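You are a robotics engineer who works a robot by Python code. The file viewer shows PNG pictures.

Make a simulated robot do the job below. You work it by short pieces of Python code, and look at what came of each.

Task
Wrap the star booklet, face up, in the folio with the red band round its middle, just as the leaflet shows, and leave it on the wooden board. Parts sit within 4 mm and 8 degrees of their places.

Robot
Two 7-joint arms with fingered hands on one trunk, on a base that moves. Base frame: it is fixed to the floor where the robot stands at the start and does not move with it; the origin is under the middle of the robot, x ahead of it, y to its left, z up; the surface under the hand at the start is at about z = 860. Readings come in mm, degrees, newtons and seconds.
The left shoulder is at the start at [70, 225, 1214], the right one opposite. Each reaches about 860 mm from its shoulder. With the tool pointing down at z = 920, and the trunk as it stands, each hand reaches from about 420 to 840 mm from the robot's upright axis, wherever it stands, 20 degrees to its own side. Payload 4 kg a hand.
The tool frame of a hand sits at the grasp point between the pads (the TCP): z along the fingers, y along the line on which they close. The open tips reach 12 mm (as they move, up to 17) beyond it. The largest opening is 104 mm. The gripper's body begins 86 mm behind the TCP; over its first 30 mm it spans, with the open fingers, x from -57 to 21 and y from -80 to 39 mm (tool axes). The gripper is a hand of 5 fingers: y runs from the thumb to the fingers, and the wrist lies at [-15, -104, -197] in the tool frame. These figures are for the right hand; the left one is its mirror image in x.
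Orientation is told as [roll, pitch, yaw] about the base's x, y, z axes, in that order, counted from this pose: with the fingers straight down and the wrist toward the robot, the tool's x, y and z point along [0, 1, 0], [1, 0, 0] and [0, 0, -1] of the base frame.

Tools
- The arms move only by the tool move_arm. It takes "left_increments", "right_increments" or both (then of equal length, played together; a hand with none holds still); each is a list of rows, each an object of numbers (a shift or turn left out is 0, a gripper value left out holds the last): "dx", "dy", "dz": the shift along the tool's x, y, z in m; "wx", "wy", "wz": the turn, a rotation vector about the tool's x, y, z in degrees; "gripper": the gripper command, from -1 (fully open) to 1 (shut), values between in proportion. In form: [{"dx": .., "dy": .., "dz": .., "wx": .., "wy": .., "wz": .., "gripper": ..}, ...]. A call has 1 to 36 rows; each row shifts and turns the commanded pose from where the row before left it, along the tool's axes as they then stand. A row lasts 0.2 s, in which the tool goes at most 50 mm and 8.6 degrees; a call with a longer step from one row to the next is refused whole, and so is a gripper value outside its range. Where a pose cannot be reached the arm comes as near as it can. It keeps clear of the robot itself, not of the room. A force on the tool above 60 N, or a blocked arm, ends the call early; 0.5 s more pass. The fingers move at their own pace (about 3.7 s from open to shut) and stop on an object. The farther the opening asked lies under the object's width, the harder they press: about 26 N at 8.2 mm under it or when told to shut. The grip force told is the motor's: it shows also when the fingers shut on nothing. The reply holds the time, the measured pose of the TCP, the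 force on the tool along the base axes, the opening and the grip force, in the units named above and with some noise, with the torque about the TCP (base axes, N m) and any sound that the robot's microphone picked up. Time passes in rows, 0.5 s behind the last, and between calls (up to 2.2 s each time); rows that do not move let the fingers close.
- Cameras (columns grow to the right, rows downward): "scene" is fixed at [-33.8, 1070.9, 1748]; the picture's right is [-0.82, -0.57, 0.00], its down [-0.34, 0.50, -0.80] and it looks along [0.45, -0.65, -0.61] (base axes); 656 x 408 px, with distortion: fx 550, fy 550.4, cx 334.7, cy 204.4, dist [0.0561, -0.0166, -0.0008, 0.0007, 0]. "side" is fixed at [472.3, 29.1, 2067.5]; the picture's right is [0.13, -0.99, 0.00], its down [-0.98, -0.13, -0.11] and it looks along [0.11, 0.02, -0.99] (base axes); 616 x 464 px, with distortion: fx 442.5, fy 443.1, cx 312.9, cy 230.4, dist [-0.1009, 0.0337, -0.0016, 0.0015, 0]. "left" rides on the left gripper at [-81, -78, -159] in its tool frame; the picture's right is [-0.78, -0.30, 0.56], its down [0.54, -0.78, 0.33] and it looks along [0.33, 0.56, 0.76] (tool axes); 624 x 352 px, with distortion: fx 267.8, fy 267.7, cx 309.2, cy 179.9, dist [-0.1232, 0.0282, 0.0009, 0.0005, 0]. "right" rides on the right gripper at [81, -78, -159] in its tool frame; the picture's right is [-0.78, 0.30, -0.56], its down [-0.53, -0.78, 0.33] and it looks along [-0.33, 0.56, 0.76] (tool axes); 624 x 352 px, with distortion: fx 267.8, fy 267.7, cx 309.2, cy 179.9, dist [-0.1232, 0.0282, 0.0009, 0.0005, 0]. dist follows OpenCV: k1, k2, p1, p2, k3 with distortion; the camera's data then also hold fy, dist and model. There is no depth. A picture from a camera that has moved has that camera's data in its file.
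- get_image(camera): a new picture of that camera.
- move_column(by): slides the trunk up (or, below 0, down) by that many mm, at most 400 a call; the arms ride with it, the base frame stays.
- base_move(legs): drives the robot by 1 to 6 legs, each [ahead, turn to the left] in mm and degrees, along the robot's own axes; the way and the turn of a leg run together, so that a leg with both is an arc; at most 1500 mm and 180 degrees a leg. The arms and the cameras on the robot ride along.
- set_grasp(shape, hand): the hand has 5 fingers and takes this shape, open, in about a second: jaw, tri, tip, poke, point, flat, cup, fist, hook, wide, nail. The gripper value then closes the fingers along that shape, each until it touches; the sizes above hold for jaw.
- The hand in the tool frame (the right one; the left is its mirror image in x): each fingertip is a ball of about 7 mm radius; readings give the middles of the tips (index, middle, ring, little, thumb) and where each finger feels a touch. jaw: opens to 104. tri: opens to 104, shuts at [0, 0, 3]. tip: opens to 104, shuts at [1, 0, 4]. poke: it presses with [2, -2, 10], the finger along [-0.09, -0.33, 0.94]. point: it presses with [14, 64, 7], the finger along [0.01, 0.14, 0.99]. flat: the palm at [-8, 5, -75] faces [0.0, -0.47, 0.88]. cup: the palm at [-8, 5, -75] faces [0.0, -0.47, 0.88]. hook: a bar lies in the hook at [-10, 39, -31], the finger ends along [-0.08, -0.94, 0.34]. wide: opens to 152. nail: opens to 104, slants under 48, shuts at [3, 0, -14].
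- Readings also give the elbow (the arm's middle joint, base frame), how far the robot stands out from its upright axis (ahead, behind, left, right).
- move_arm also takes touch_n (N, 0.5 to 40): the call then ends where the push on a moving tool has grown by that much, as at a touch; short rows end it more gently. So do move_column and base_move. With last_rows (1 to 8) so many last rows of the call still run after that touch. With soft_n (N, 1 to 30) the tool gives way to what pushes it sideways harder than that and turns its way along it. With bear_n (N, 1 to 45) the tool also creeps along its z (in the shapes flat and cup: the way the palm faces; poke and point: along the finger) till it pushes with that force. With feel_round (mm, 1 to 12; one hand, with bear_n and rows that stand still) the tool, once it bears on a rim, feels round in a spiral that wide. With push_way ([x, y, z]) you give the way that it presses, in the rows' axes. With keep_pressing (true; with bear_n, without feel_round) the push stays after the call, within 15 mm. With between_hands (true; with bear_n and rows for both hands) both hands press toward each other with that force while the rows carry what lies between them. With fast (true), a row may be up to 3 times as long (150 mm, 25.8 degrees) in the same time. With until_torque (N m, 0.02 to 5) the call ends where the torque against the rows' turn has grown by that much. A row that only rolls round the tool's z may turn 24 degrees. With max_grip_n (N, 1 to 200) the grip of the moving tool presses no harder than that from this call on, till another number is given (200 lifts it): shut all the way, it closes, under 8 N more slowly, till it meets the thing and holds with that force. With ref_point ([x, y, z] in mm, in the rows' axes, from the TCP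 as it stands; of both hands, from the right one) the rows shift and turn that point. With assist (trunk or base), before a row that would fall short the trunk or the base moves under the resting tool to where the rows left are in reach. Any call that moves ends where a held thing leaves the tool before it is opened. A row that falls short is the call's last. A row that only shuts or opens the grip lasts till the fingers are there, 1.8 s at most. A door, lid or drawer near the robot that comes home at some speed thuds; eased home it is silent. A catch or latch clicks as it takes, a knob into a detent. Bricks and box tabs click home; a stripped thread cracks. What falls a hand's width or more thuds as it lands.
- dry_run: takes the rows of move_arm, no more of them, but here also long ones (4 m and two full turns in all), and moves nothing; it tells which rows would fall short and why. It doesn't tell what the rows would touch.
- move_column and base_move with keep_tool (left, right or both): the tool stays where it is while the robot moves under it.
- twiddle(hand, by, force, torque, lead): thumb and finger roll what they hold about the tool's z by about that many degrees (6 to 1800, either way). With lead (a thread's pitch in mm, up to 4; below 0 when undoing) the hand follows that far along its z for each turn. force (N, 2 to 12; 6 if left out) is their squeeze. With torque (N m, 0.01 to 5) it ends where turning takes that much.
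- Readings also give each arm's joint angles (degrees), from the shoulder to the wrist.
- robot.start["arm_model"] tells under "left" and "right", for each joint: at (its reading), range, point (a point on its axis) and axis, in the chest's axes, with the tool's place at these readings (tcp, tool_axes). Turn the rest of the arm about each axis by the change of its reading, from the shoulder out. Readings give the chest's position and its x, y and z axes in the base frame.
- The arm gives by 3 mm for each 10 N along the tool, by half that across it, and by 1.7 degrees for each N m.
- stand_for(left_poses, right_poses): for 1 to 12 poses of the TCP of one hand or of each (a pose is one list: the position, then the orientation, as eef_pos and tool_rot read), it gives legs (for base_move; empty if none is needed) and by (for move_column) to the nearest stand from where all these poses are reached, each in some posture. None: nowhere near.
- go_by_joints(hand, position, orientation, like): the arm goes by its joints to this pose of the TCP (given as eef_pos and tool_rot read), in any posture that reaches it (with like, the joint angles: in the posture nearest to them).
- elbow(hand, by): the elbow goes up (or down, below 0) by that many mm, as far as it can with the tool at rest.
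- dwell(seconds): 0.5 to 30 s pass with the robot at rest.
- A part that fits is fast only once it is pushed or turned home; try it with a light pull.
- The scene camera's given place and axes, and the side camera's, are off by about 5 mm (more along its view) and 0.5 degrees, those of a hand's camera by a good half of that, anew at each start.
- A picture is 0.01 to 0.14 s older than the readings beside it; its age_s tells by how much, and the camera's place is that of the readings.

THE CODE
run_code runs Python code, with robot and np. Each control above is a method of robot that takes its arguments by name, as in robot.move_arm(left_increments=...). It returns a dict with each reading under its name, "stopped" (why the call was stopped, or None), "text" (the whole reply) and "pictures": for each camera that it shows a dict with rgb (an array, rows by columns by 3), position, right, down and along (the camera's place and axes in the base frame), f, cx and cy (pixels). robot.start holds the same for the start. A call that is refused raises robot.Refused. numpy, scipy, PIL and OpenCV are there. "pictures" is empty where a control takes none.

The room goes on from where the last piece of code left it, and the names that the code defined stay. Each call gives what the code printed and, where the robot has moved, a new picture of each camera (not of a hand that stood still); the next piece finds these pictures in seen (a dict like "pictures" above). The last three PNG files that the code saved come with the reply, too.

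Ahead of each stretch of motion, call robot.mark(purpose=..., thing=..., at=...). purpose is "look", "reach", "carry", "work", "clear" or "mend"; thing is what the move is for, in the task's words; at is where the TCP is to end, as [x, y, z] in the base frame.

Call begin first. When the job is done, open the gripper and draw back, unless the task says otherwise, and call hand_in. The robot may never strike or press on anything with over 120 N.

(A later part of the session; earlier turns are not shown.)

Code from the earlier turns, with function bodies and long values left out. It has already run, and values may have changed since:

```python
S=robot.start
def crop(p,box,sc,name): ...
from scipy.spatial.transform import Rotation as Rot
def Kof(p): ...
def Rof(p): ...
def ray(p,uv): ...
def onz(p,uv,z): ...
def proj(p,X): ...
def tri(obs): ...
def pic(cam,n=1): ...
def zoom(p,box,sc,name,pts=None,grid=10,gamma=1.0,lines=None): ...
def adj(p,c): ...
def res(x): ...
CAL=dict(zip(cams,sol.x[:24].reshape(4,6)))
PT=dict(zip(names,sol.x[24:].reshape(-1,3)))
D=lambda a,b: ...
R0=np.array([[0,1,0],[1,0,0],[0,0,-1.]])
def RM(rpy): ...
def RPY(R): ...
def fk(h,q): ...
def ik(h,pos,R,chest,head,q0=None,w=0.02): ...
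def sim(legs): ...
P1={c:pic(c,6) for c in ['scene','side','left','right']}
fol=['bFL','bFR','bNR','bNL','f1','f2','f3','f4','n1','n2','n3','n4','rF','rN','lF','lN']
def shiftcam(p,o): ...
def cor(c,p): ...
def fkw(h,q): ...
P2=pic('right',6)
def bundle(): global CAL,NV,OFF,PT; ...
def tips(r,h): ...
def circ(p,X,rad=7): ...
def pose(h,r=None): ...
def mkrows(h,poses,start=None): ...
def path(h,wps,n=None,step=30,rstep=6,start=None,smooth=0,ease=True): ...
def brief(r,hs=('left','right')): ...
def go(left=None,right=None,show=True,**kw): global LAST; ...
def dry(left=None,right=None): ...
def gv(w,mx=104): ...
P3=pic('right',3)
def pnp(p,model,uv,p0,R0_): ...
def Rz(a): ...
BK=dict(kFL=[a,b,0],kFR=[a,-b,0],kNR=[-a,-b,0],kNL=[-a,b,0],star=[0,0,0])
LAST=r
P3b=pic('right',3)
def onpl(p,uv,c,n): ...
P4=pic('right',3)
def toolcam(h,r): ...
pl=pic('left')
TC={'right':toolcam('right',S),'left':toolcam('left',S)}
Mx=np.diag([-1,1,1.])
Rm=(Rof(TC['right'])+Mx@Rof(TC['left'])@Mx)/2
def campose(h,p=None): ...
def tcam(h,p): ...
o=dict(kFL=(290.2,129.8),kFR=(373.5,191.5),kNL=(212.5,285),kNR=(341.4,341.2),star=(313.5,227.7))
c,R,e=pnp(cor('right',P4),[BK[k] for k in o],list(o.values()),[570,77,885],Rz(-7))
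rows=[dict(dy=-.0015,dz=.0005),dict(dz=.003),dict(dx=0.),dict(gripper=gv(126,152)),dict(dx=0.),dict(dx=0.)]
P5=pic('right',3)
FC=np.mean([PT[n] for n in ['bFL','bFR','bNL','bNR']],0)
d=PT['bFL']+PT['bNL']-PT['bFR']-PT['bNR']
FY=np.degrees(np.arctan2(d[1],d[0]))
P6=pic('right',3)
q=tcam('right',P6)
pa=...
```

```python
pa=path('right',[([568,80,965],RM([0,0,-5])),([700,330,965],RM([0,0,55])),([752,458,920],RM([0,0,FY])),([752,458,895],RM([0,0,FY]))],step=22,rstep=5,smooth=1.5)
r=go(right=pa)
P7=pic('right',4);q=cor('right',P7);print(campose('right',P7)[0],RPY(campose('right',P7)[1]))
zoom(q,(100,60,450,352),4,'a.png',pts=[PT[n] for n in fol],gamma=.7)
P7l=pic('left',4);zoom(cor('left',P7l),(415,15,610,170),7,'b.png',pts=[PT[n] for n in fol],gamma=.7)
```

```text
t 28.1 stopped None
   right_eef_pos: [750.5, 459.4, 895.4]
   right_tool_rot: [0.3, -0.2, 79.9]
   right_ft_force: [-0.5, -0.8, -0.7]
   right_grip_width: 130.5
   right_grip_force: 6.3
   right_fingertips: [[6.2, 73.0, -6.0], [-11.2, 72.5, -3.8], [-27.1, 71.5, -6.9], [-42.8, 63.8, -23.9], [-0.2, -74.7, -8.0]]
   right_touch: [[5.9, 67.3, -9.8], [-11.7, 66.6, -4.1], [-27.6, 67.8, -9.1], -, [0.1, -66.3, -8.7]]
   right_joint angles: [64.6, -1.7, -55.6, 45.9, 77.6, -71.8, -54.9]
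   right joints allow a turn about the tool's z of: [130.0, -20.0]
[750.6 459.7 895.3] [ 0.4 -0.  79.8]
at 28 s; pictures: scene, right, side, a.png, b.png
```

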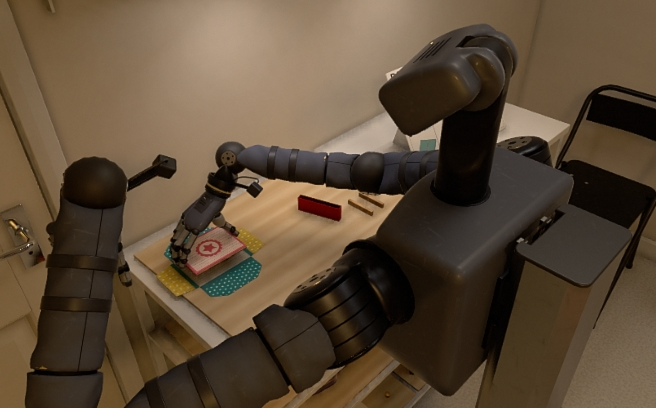

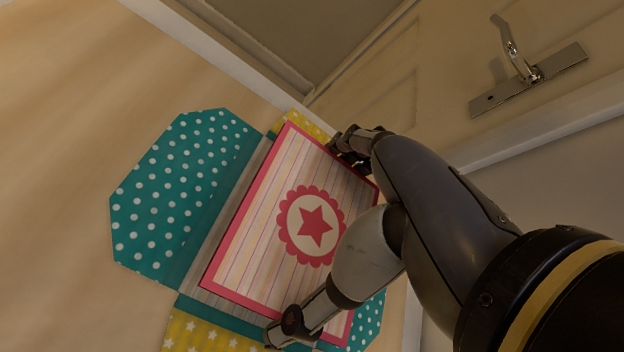

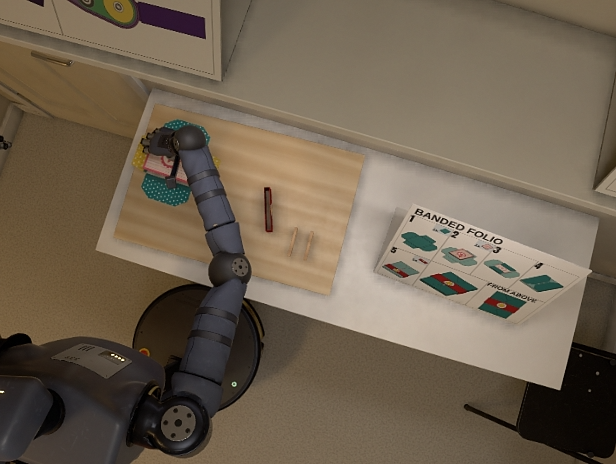

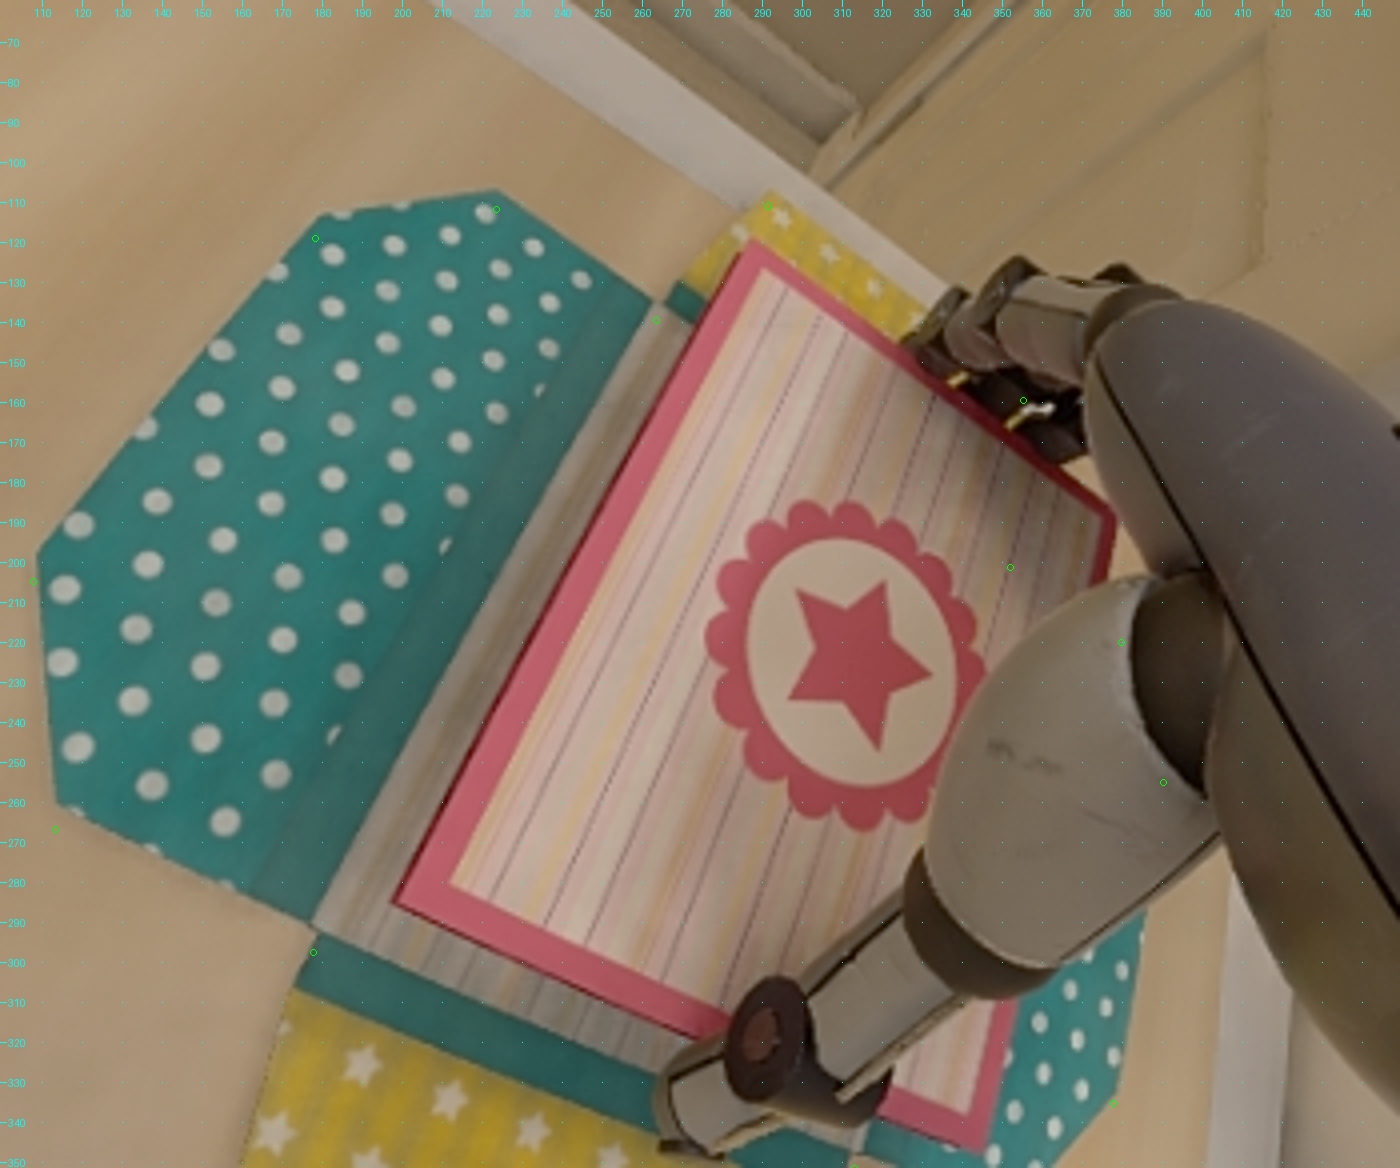

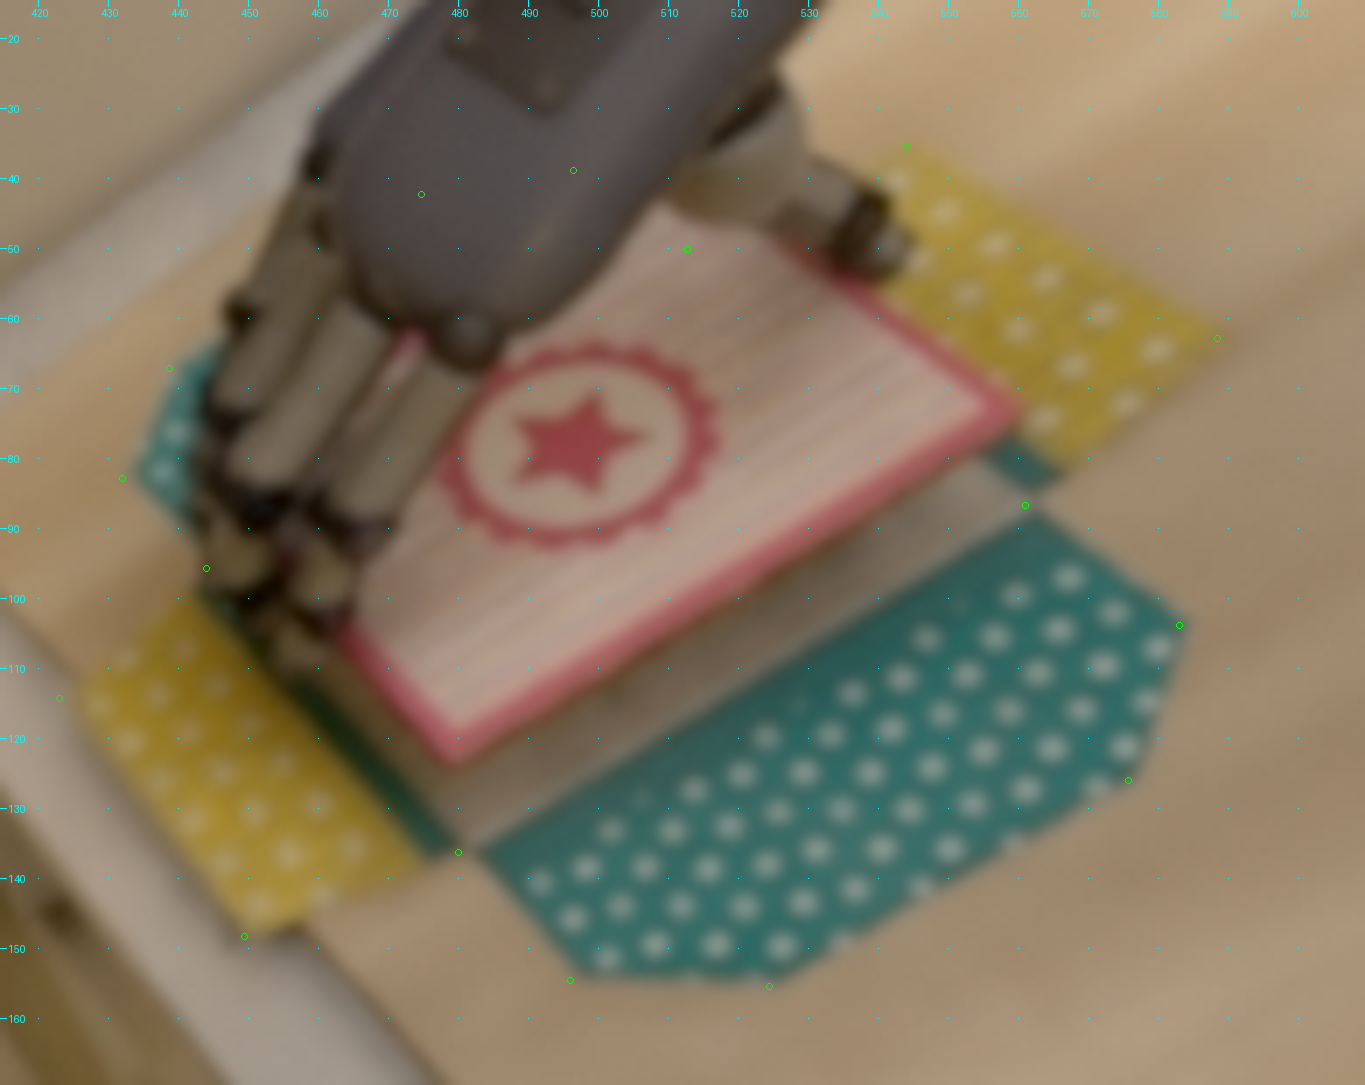

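```python
L={n:Rz(FY).T@(PT[n]-FC) for n in fol};FM={}
for grp in (['bFL','bFR','bNL','bNR'],['f1','f4','n1','n4'],['f2','f3','n2','n3'],['rF','rN','lF','lN']):
    m=np.mean([np.abs(L[n]) for n in grp],0);print(grp,m)
    for n in grp: FM[n]=np.sign(L[n])*m*[1,1,0]
of=dict(bNL=(263.5,135),bNR=(177.25,291.25),n1=(224.25,106.75),n2=(179.5,113),n3=(108.5,197.75),n4=(113.75,260.25),lN=(291.75,106.25),bFR=(315,347.75),f3=(379.25,332))
eul=lambda R:Rot.from_matrix(R).as_euler('xyz',degrees=True)
cf,Rf,e=pnp(q,[FM[k] for k in of],list(of.values()),FC,Rz(FY));print('folio',cf,eul(Rf),e)
for k in of: print(k,Rf.T@(onpl(q,of[k],cf,Rf[:,2])-cf))
for uv in [(172.8,306),(179,292.3),(162,283.5)]: print(Rf.T@(onpl(q,uv,cf,Rf[:,2])-cf))
o=dict(kFL=(290,126.25),kNL=(211.75,280.25),kNR=(341.75,338.25),kFR=(375.25,188.5),star=(313.6,224.1))
cb,Rb,e=pnp(q,[BK[k] for k in o],list(o.values()),FC+[0,0,40],Rz(FY));print('book',cb,eul(Rb),e)
print('rel',Rf.T@(cb-cf),eul(Rf.T@Rb))
p,Rt=campose('right',P7);print('in tool',Rt.T@(cb-p))
```

```text
['bFL', 'bFR', 'bNL', 'bNR'] [70.7 54.6  0.1]
['f1', 'f4', 'n1', 'n4'] [70.5 96.5  0.1]
['f2', 'f3', 'n2', 'n3'] [ 40.3 120.    0.2]
['rF', 'rN', 'lF', 'lN'] [121.8  44.5   0.1]
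folio [749.8 461.5 867.2] [-0.1  0.4 79.8] 0.8397737324557966
bNL [70.1 54.9 -0. ]
bNR [-70.9  55.1  -0. ]
n1 [71.  96.1  0. ]
n2 [ 40.5 120.   -0. ]
n3 [-40.4 119.9  -0. ]
n4 [-70.5  96.3   0. ]
lN [122.   44.8   0. ]
bFR [-70.7 -55.2  -0. ]
f3 [ -40.3 -119.6   -0. ]
[-79.5  53.3  -0. ]
[-71.   53.8  -0. ]
[-70.5  65.5   0. ]
book [751.9 462.6 902.6] [-1.  -0.4 79.5] 0.3521113458597256
rel [ 1.2 -2.  35.3] [-0.8 -0.8 -0.4]
in tool [-0.7  3.  -7.2]
at 28 s; pictures: none, as the robot has not moved
```

```python
st=campose('right',P7);Rg=Rz(0.35)@RM([0,0,RPY(st[1])[2]])
r=go(right=mkrows('right',path('right',[([748.5,458.6,875],Rg)],step=8,start=st),start=st))
P8=pic('right',4);q=cor('right',P8);print(campose('right',P8)[0],RPY(campose('right',P8)[1]))
zoom(q,(70,60,420,352),4,'a.png',pts=[cf+Rf@FM[n] for n in fol],gamma=.7)
```

```text
t 29.2 stopped None
   right_eef_pos: [747.6, 459.1, 876.2]
   right_tool_rot: [-0.3, -0.1, 80.5]
   right_ft_force: [-0.2, 0.3, -0.2]
   right_grip_width: 130.5
   right_grip_force: 6.0
   right_fingertips: [[6.2, 73.0, -6.0], [-11.2, 72.5, -3.8], [-27.1, 71.5, -6.9], [-42.8, 63.8, -23.9], [-0.2, -74.7, -8.0]]
   right_touch: [[5.8, 66.4, -10.0], [-11.8, 66.9, -4.3], [-27.1, 67.5, -8.9], -, [0.5, -66.6, -9.1]]
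   right_joint angles: [62.9, -1.7, -55.8, 45.2, 77.0, -70.2, -57.0]
   right joints allow a turn about the tool's z of: [130.0, -10.0]
[748.8 459.3 875.1] [-0.2 -0.  80.4]
at 29 s; pictures: scene, right, side, a.png
```

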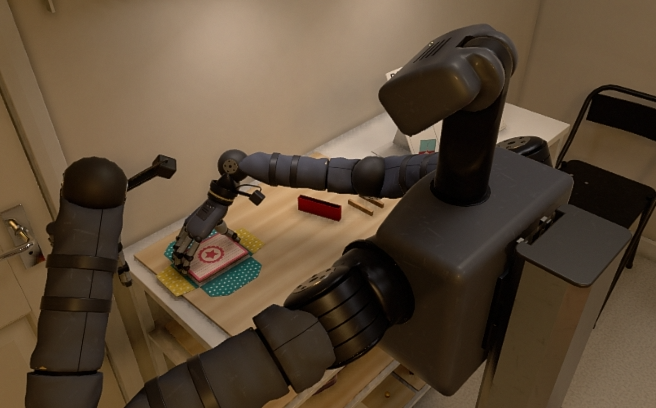

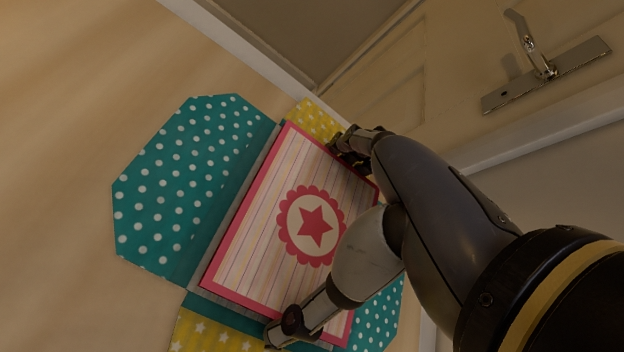

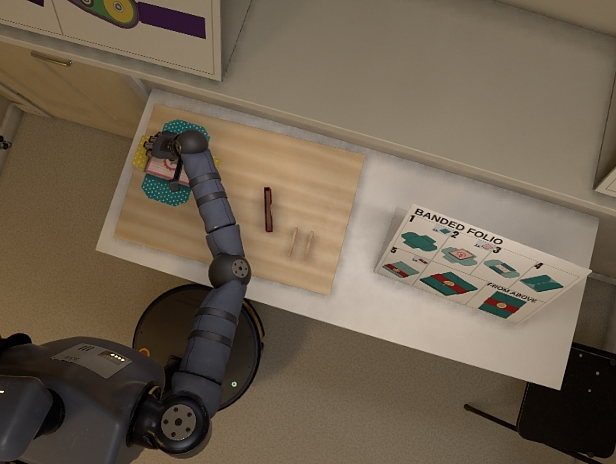

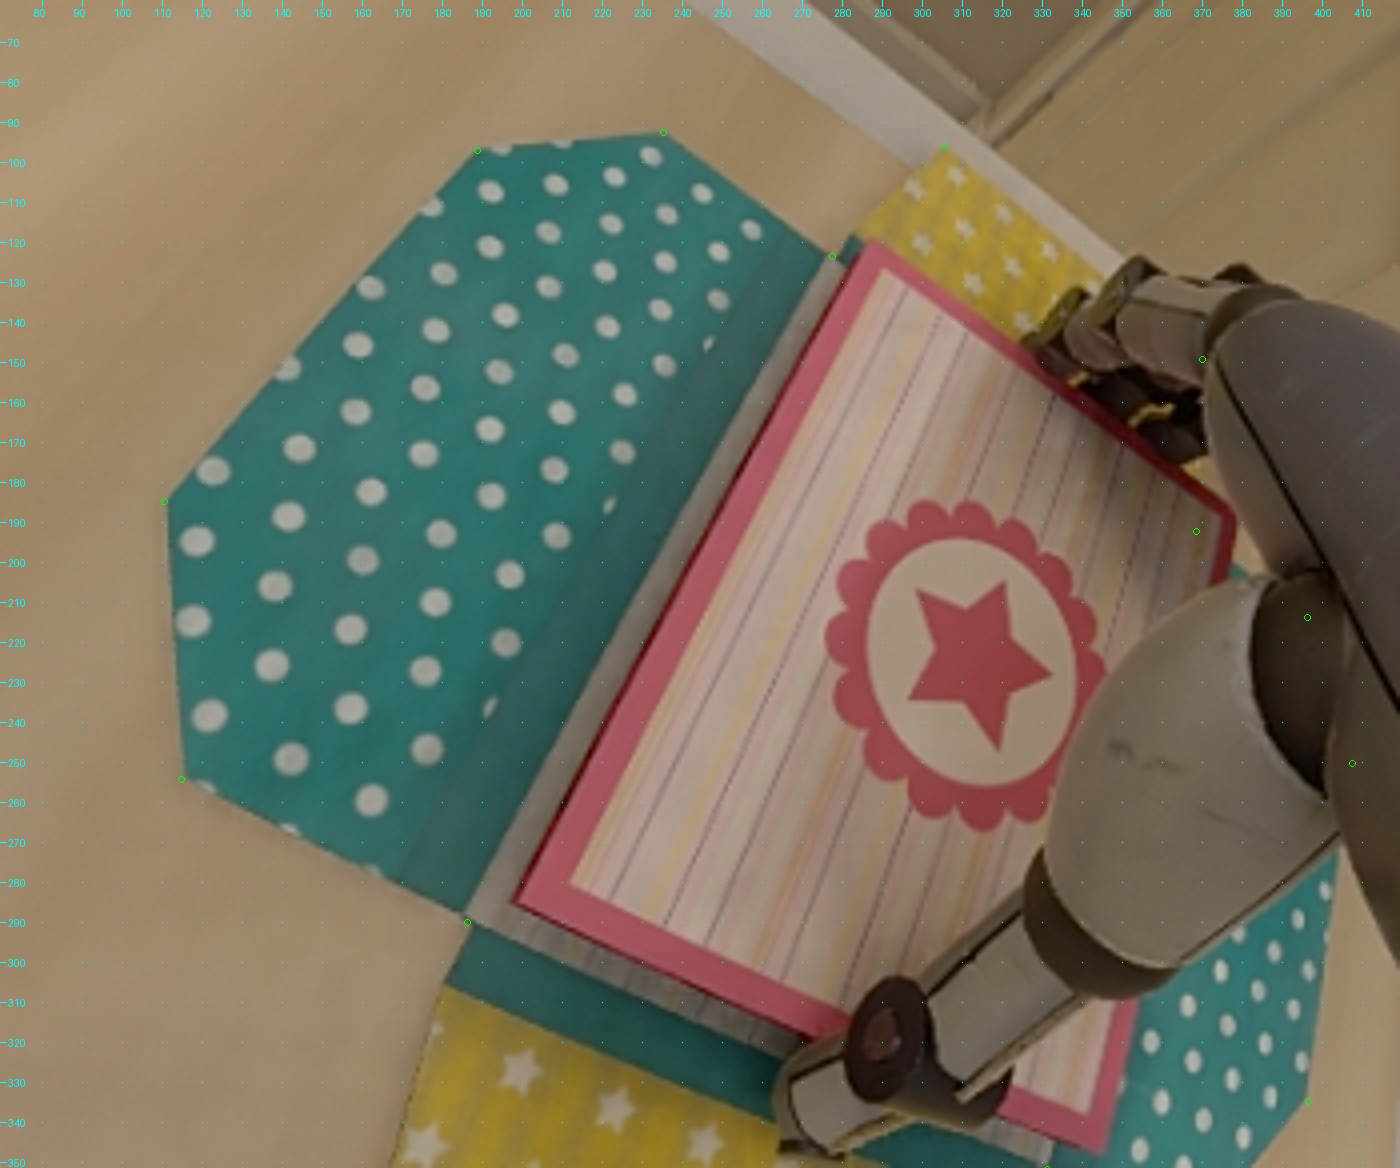

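```python
def rpose(h,r=None):
    r=r or LAST; return np.array(r[h+'_eef_pos'],float),RM(r[h+'_tool_rot'])
def pose(h,r=None): return campose(h) if r is None else rpose(h,r)
def pp(h): p,R=pose(h);print(h,'cam pose',p,RPY(R))
r=go(right=[dict(dy=-.0007,dz=.002)]+[dict(dz=.001)]*6,touch_n=2);pp('right')
```

```text
t 30.5 stopped stopped in row 4 (right hand): the force on the tool changed by as much as was asked; the commanded pose now lies on the row's line, as far along as the tool got
   right_eef_pos: [747.5, 458.4, 872.8]
   right_tool_rot: [-0.3, -0.2, 80.5]
   right_ft_force: [-0.8, 0.5, 0.2]
   right_grip_width: 131.7
   right_grip_force: 5.4
   right_fingertips: [[5.9, 73.1, -5.8], [-9.3, 72.4, -3.9], [-27.6, 70.3, -6.9], [-42.8, 63.8, -23.9], [-0.2, -74.7, -8.0]]
   right_touch: [[7.1, 67.2, -11.5], [-10.4, 68.8, -1.6], [-26.5, 65.3, -9.8], -, [0.2, -66.8, -9.2]]
   right_joint angles: [62.5, -1.6, -55.7, 45.4, 76.9, -69.9, -57.2]
   right joints allow a turn about the tool's z of: [120.0, -10.0]
   stopped in row 4 (right hand): the force on the tool changed by as much as was asked; the commanded pose now lies on the row's line, as far along as the tool got
right cam pose [749.  457.6 872. ] [-0.2 -0.1 80.2]
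at 31 s; pictures: scene, side
```

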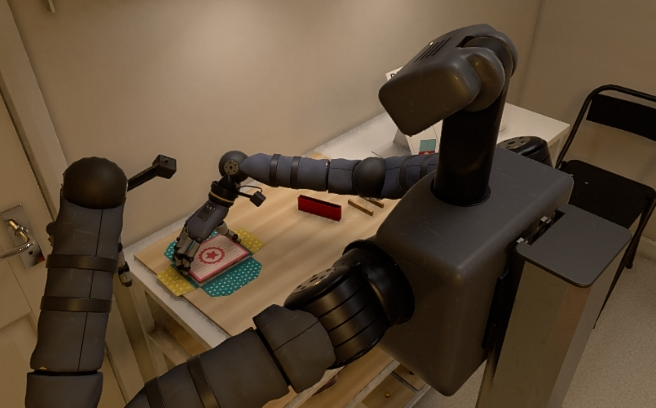

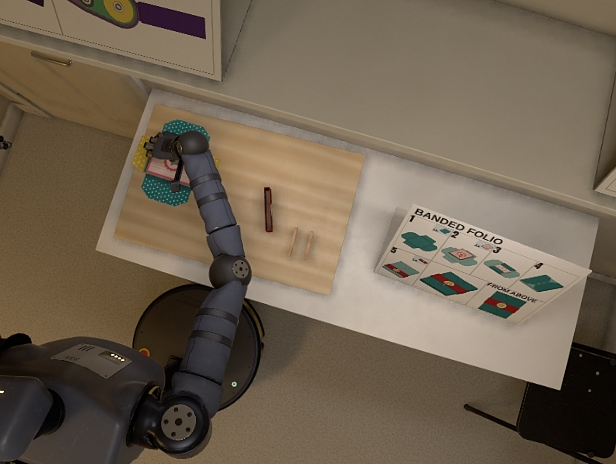

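```python
robot.mark(purpose='clear',thing='star booklet',at=[749,458,872])
r=go(right=[dict(gripper=gv(150,152))])
P9=pic('right',4);q=cor('right',P9);pp('right')
zoom(q,(70,60,420,352),4,'a.png',pts=[cf+Rf@FM[n] for n in fol]+[cf+Rf@(np.array(BK[k])+[0,0,6]) for k in BK],gamma=.7)
```

```text
t 31.7 stopped None
   right_eef_pos: [747.5, 458.4, 872.8]
   right_tool_rot: [-0.3, -0.1, 80.5]
   right_ft_force: [-0.5, 0.2, 0.8]
   right_mean force: [0.19, 0.09, -0.12]
   right_grip_width: 149.9
   right_grip_force: 0.1
   right_fingertips: [[7.0, 81.0, -13.1], [-10.4, 82.0, -12.8], [-26.8, 81.8, -15.7], [-44.3, 73.9, -33.8], [1.1, -81.8, -14.4]]
   right_joint angles: [62.6, -1.7, -55.8, 45.3, 76.9, -70.0, -57.2]
   right joints allow a turn about the tool's z of: [120.0, -10.0]
right cam pose [748.2 458.7 871.3] [-0.2 -0.1 80.3]
at 32 s; pictures: scene, right, side, a.png
```

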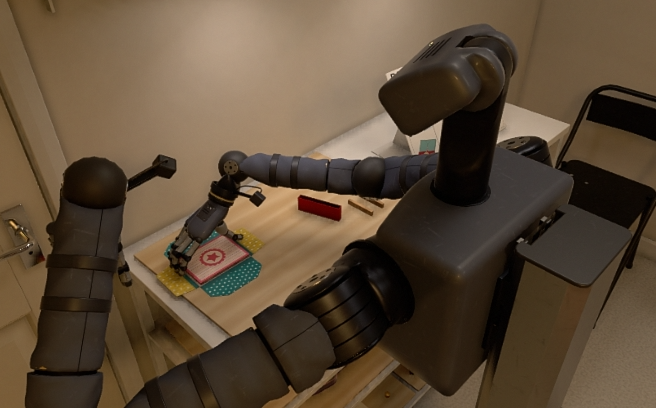

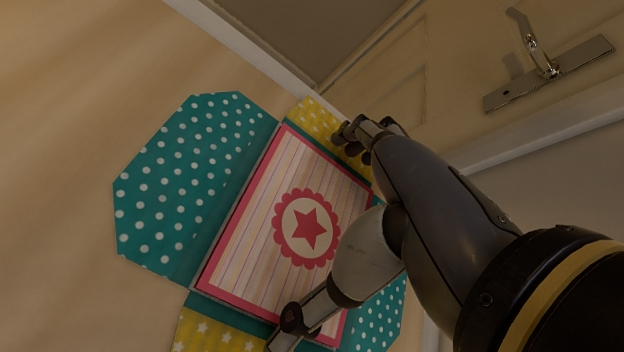

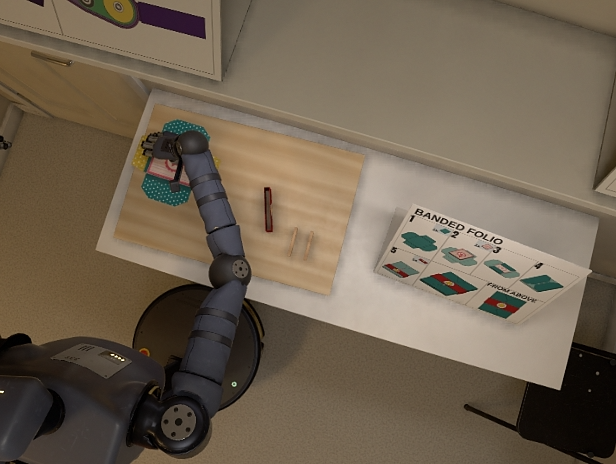

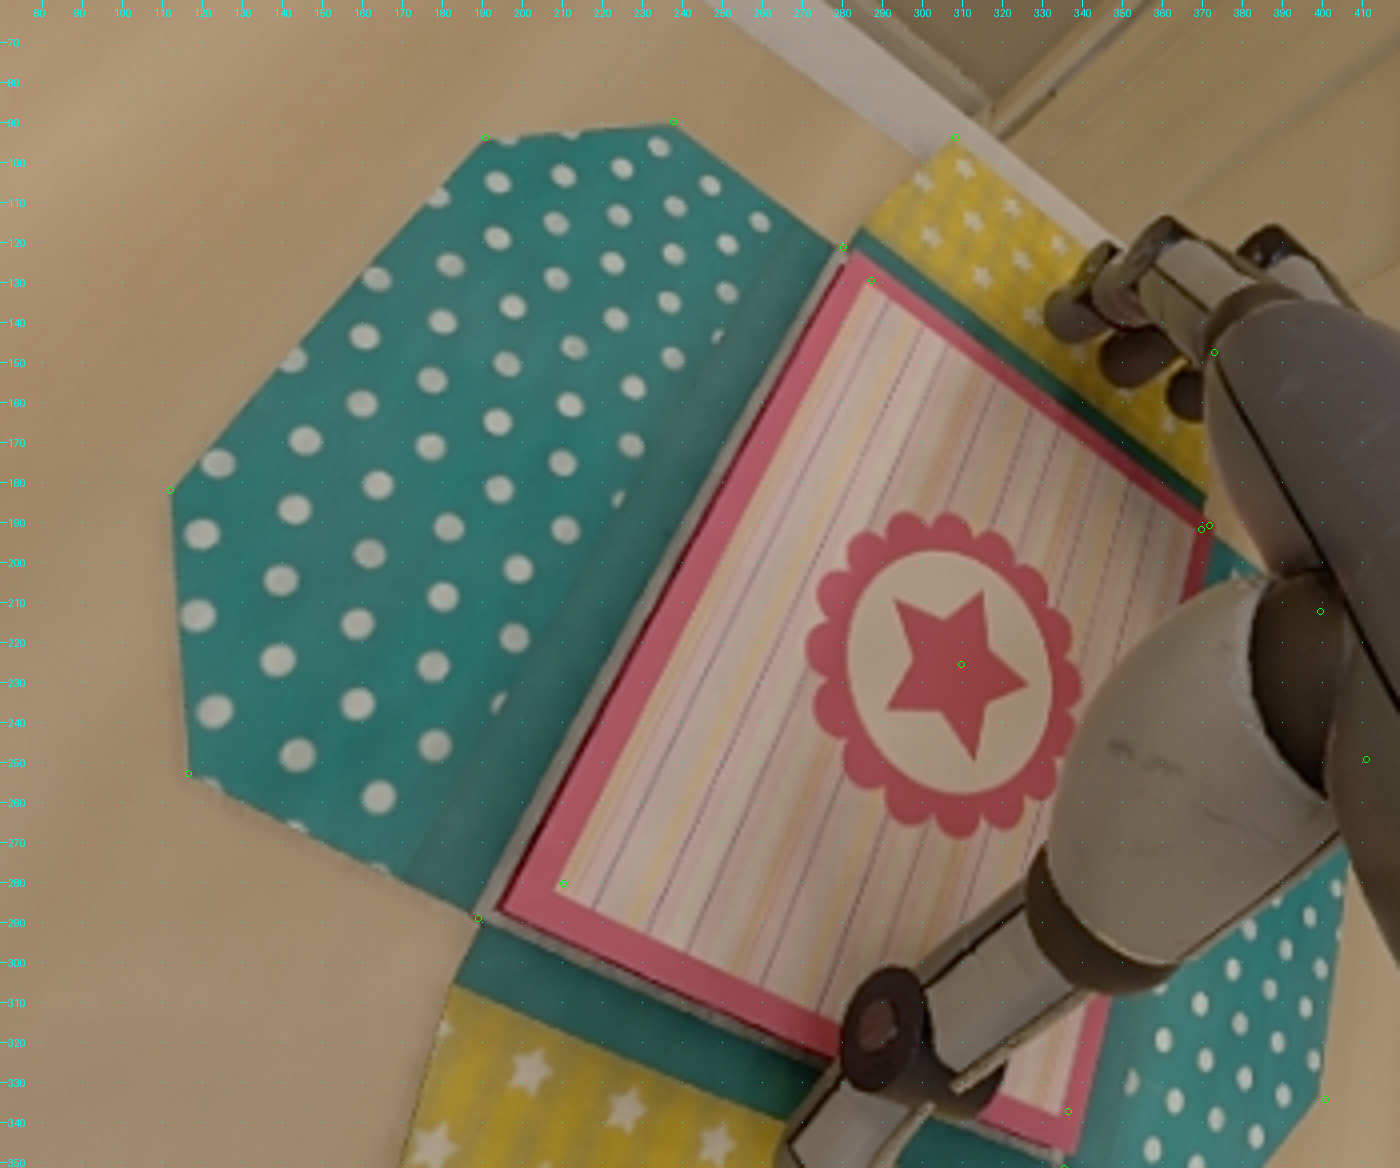

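```python
FO=np.array([749.8,461.5,868.]);FY=79.8
def F(x,y,z): return FO+Rz(FY)@np.array([x,y,z],float)
def toF(p): return (np.array(p)-FO)@Rz(FY)
def Rx(a): return Rot.from_euler('x',a,degrees=True).as_matrix()
def Ry(a): return Rot.from_euler('y',a,degrees=True).as_matrix()
RR=RM([0,0,FY]);RL=RM([0,0,FY-180])
pl_=path('left',[(F(170,30,170),RM([0,0,-70])),(F(120,0,50),RL,gv(40))],n=18,smooth=3)
pl_=[(a,b,gv(40)) for a,b,c in pl_]
pr_=path('right',[(F(-5,0,35),RR),(F(-85,0,45),RR)],n=7,smooth=1)
dry(left=pl_,right=pr_)
robot.mark(purpose='reach',thing='left short flap of the folio',at=F(120,0,50).tolist())
r=robot.set_grasp(shape='nail',hand='left');print(r['left_fingertips'])
r=go(left=pl_,right=pr_)
r=robot.set_grasp(shape='nail',hand='right');print(r['right_fingertips']);LAST=r
PR=pic('right',4);PL=pic('left',4)
zoom(tcam('right',PR),(200,30,440,210),5,'a.png',gamma=.6)
q=tcam('left',PL);zoom(q,(220,120,420,320),5,'b.png',gamma=.6,lines=[circ(q,np.array(t)) for t in LAST['left_fingertips']])
```

```text
every row is in reach
left fingertips at the last pose, as now bent (base frame): [[755.0, 523.0, 914.0], [771.0, 519.0, 913.0], [788.0, 515.0, 917.0], [803.0, 515.0, 936.0], [781.0, 637.0, 916.0]]
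right fingertips at the last pose, as now bent (base frame): [[742.0, 457.0, 928.0], [759.0, 455.0, 927.0], [775.0, 452.0, 931.0], [792.0, 441.0, 949.0], [719.0, 295.0, 929.0]]
[[-0.6, 57.5, 2.6], [8.7, -3.9, -41.3], [25.7, -7.1, -50.1], [36.8, -8.5, -55.4], [-0.4, -59.6, 2.4]]
t 36.7 stopped None
   left_eef_pos: [770.0, 578.9, 919.7]
   left_tool_rot: [-0.3, 0.0, -100.3]
   left_ft_force: [-0.2, 0.2, 0.6]
   left_grip_width: 40.9
   left_grip_force: 0.0
   left_fingertips: [[-0.7, 26.3, -14.3], [9.0, -3.7, -47.3], [24.9, -6.7, -54.6], [36.6, -7.6, -61.4], [-1.2, -28.0, -14.6]]
   left_joint angles: [57.6, 27.9, -38.0, 59.4, 83.1, -91.9, -73.2]
   right_eef_pos: [732.9, 376.4, 916.6]
   right_tool_rot: [-0.3, -0.1, 80.0]
   right_ft_force: [0.1, 0.2, 0.3]
   right_grip_width: 149.9
   right_grip_force: 0.1
   right_fingertips: [[7.0, 81.0, -13.1], [-10.4, 82.0, -12.8], [-26.8, 81.8, -15.7], [-44.3, 73.9, -33.8], [1.1, -81.8, -14.4]]
   right_joint angles: [61.9, 11.1, -52.1, 60.5, 79.2, -77.6, -53.7]
   left joints allow a turn about the tool's z of: [40.0, -150.0]
   right joints allow a turn about the tool's z of: [180.0, -40.0]
[[0.6, 55.3, 3.7], [-10.0, -2.9, -42.9], [-24.4, -7.1, -49.6], [-37.3, -7.9, -56.3], [0.9, -60.0, 1.0]]
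at 39 s; pictures: scene, right, left, side, a.png, b.png
```

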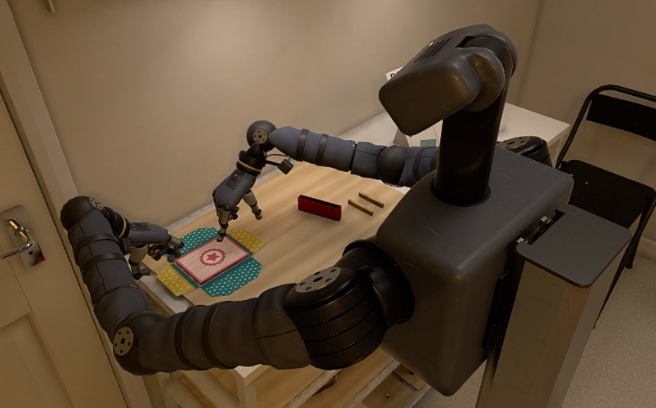

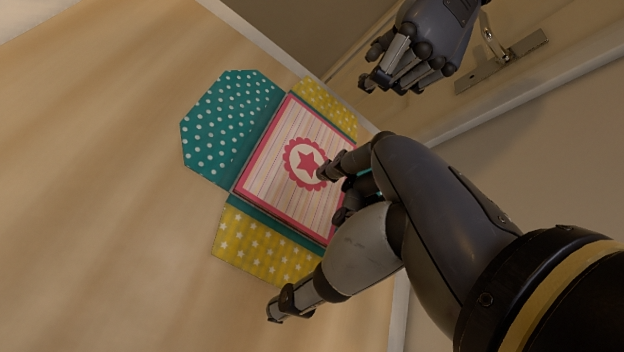

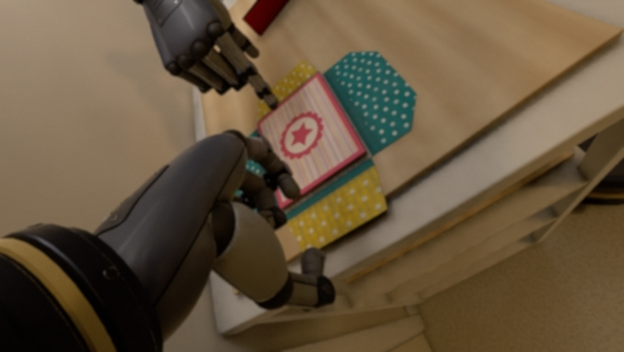

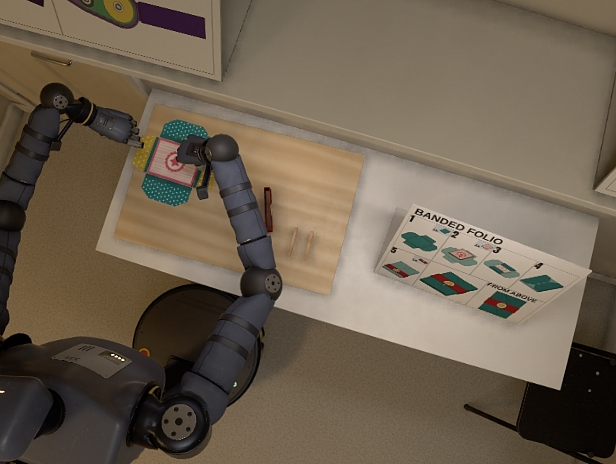

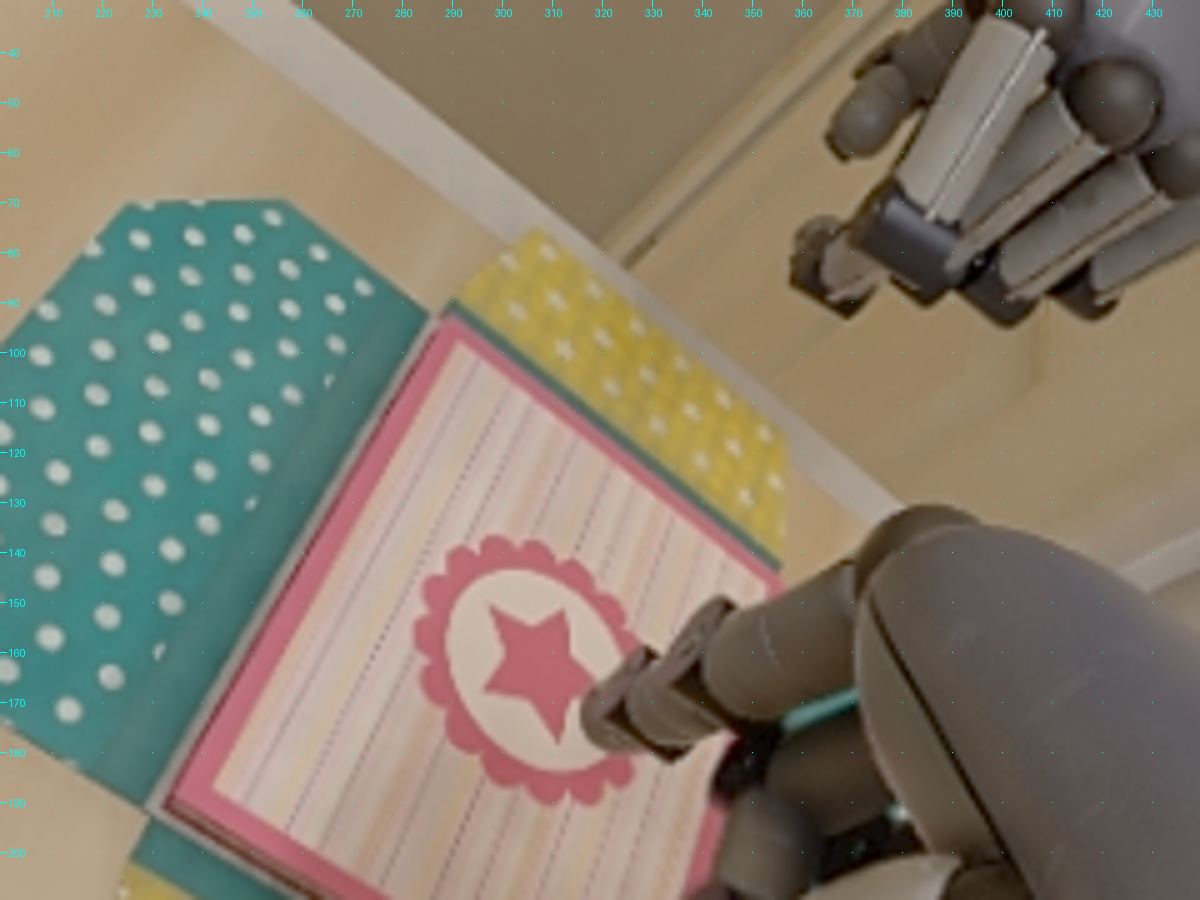

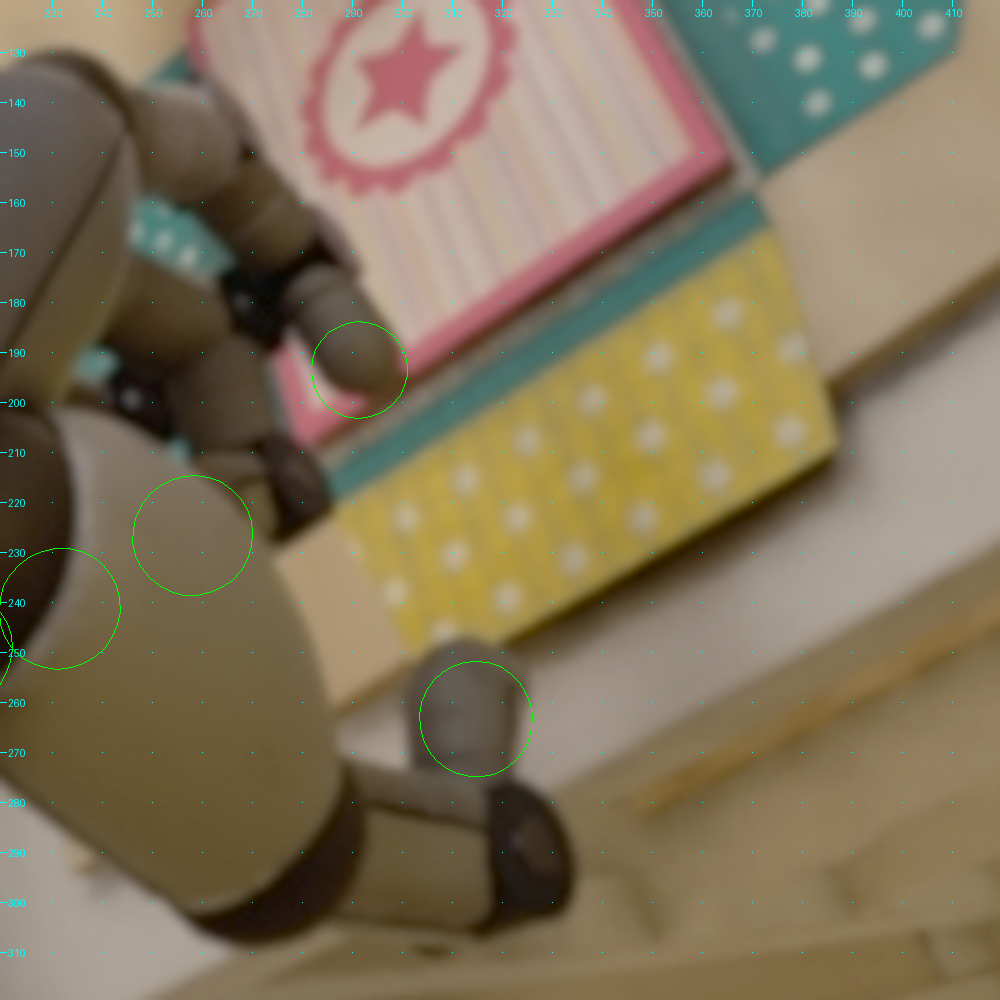

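```python
def htips(h,r=None):
    p,R=pose(h);return p+np.array((r or LAST)[h+'_fingertips'])@R.T
qr=cor('right',PR);ql=cor('left',PL)
zoom(qr,(350,30,410,100),16,'a.png',gamma=.5,grid=5,lines=[circ(qr,t) for t in htips('left')[[0,4]]])
zoom(ql,(230,35,430,260),5,'b.png',gamma=.7,pts=[F(*FM[n]) for n in fol],lines=[circ(ql,t) for t in htips('right')[[0,4]]])
qs=cor('scene',pic('scene',6));zoom(qs,(115,215,200,300),12,'c.png',gamma=.5,lines=[circ(qs,t) for t in htips('left')[[0,4]]])
pp('left');pp('right')
```

```text
left cam pose [770.9 578.5 919.1] [  -0.2    0.  -100.1]
right cam pose [735.5 375.3 916.8] [-0.2 -0.  79.9]
at 43 s; pictures: a.png, b.png, c.png
```

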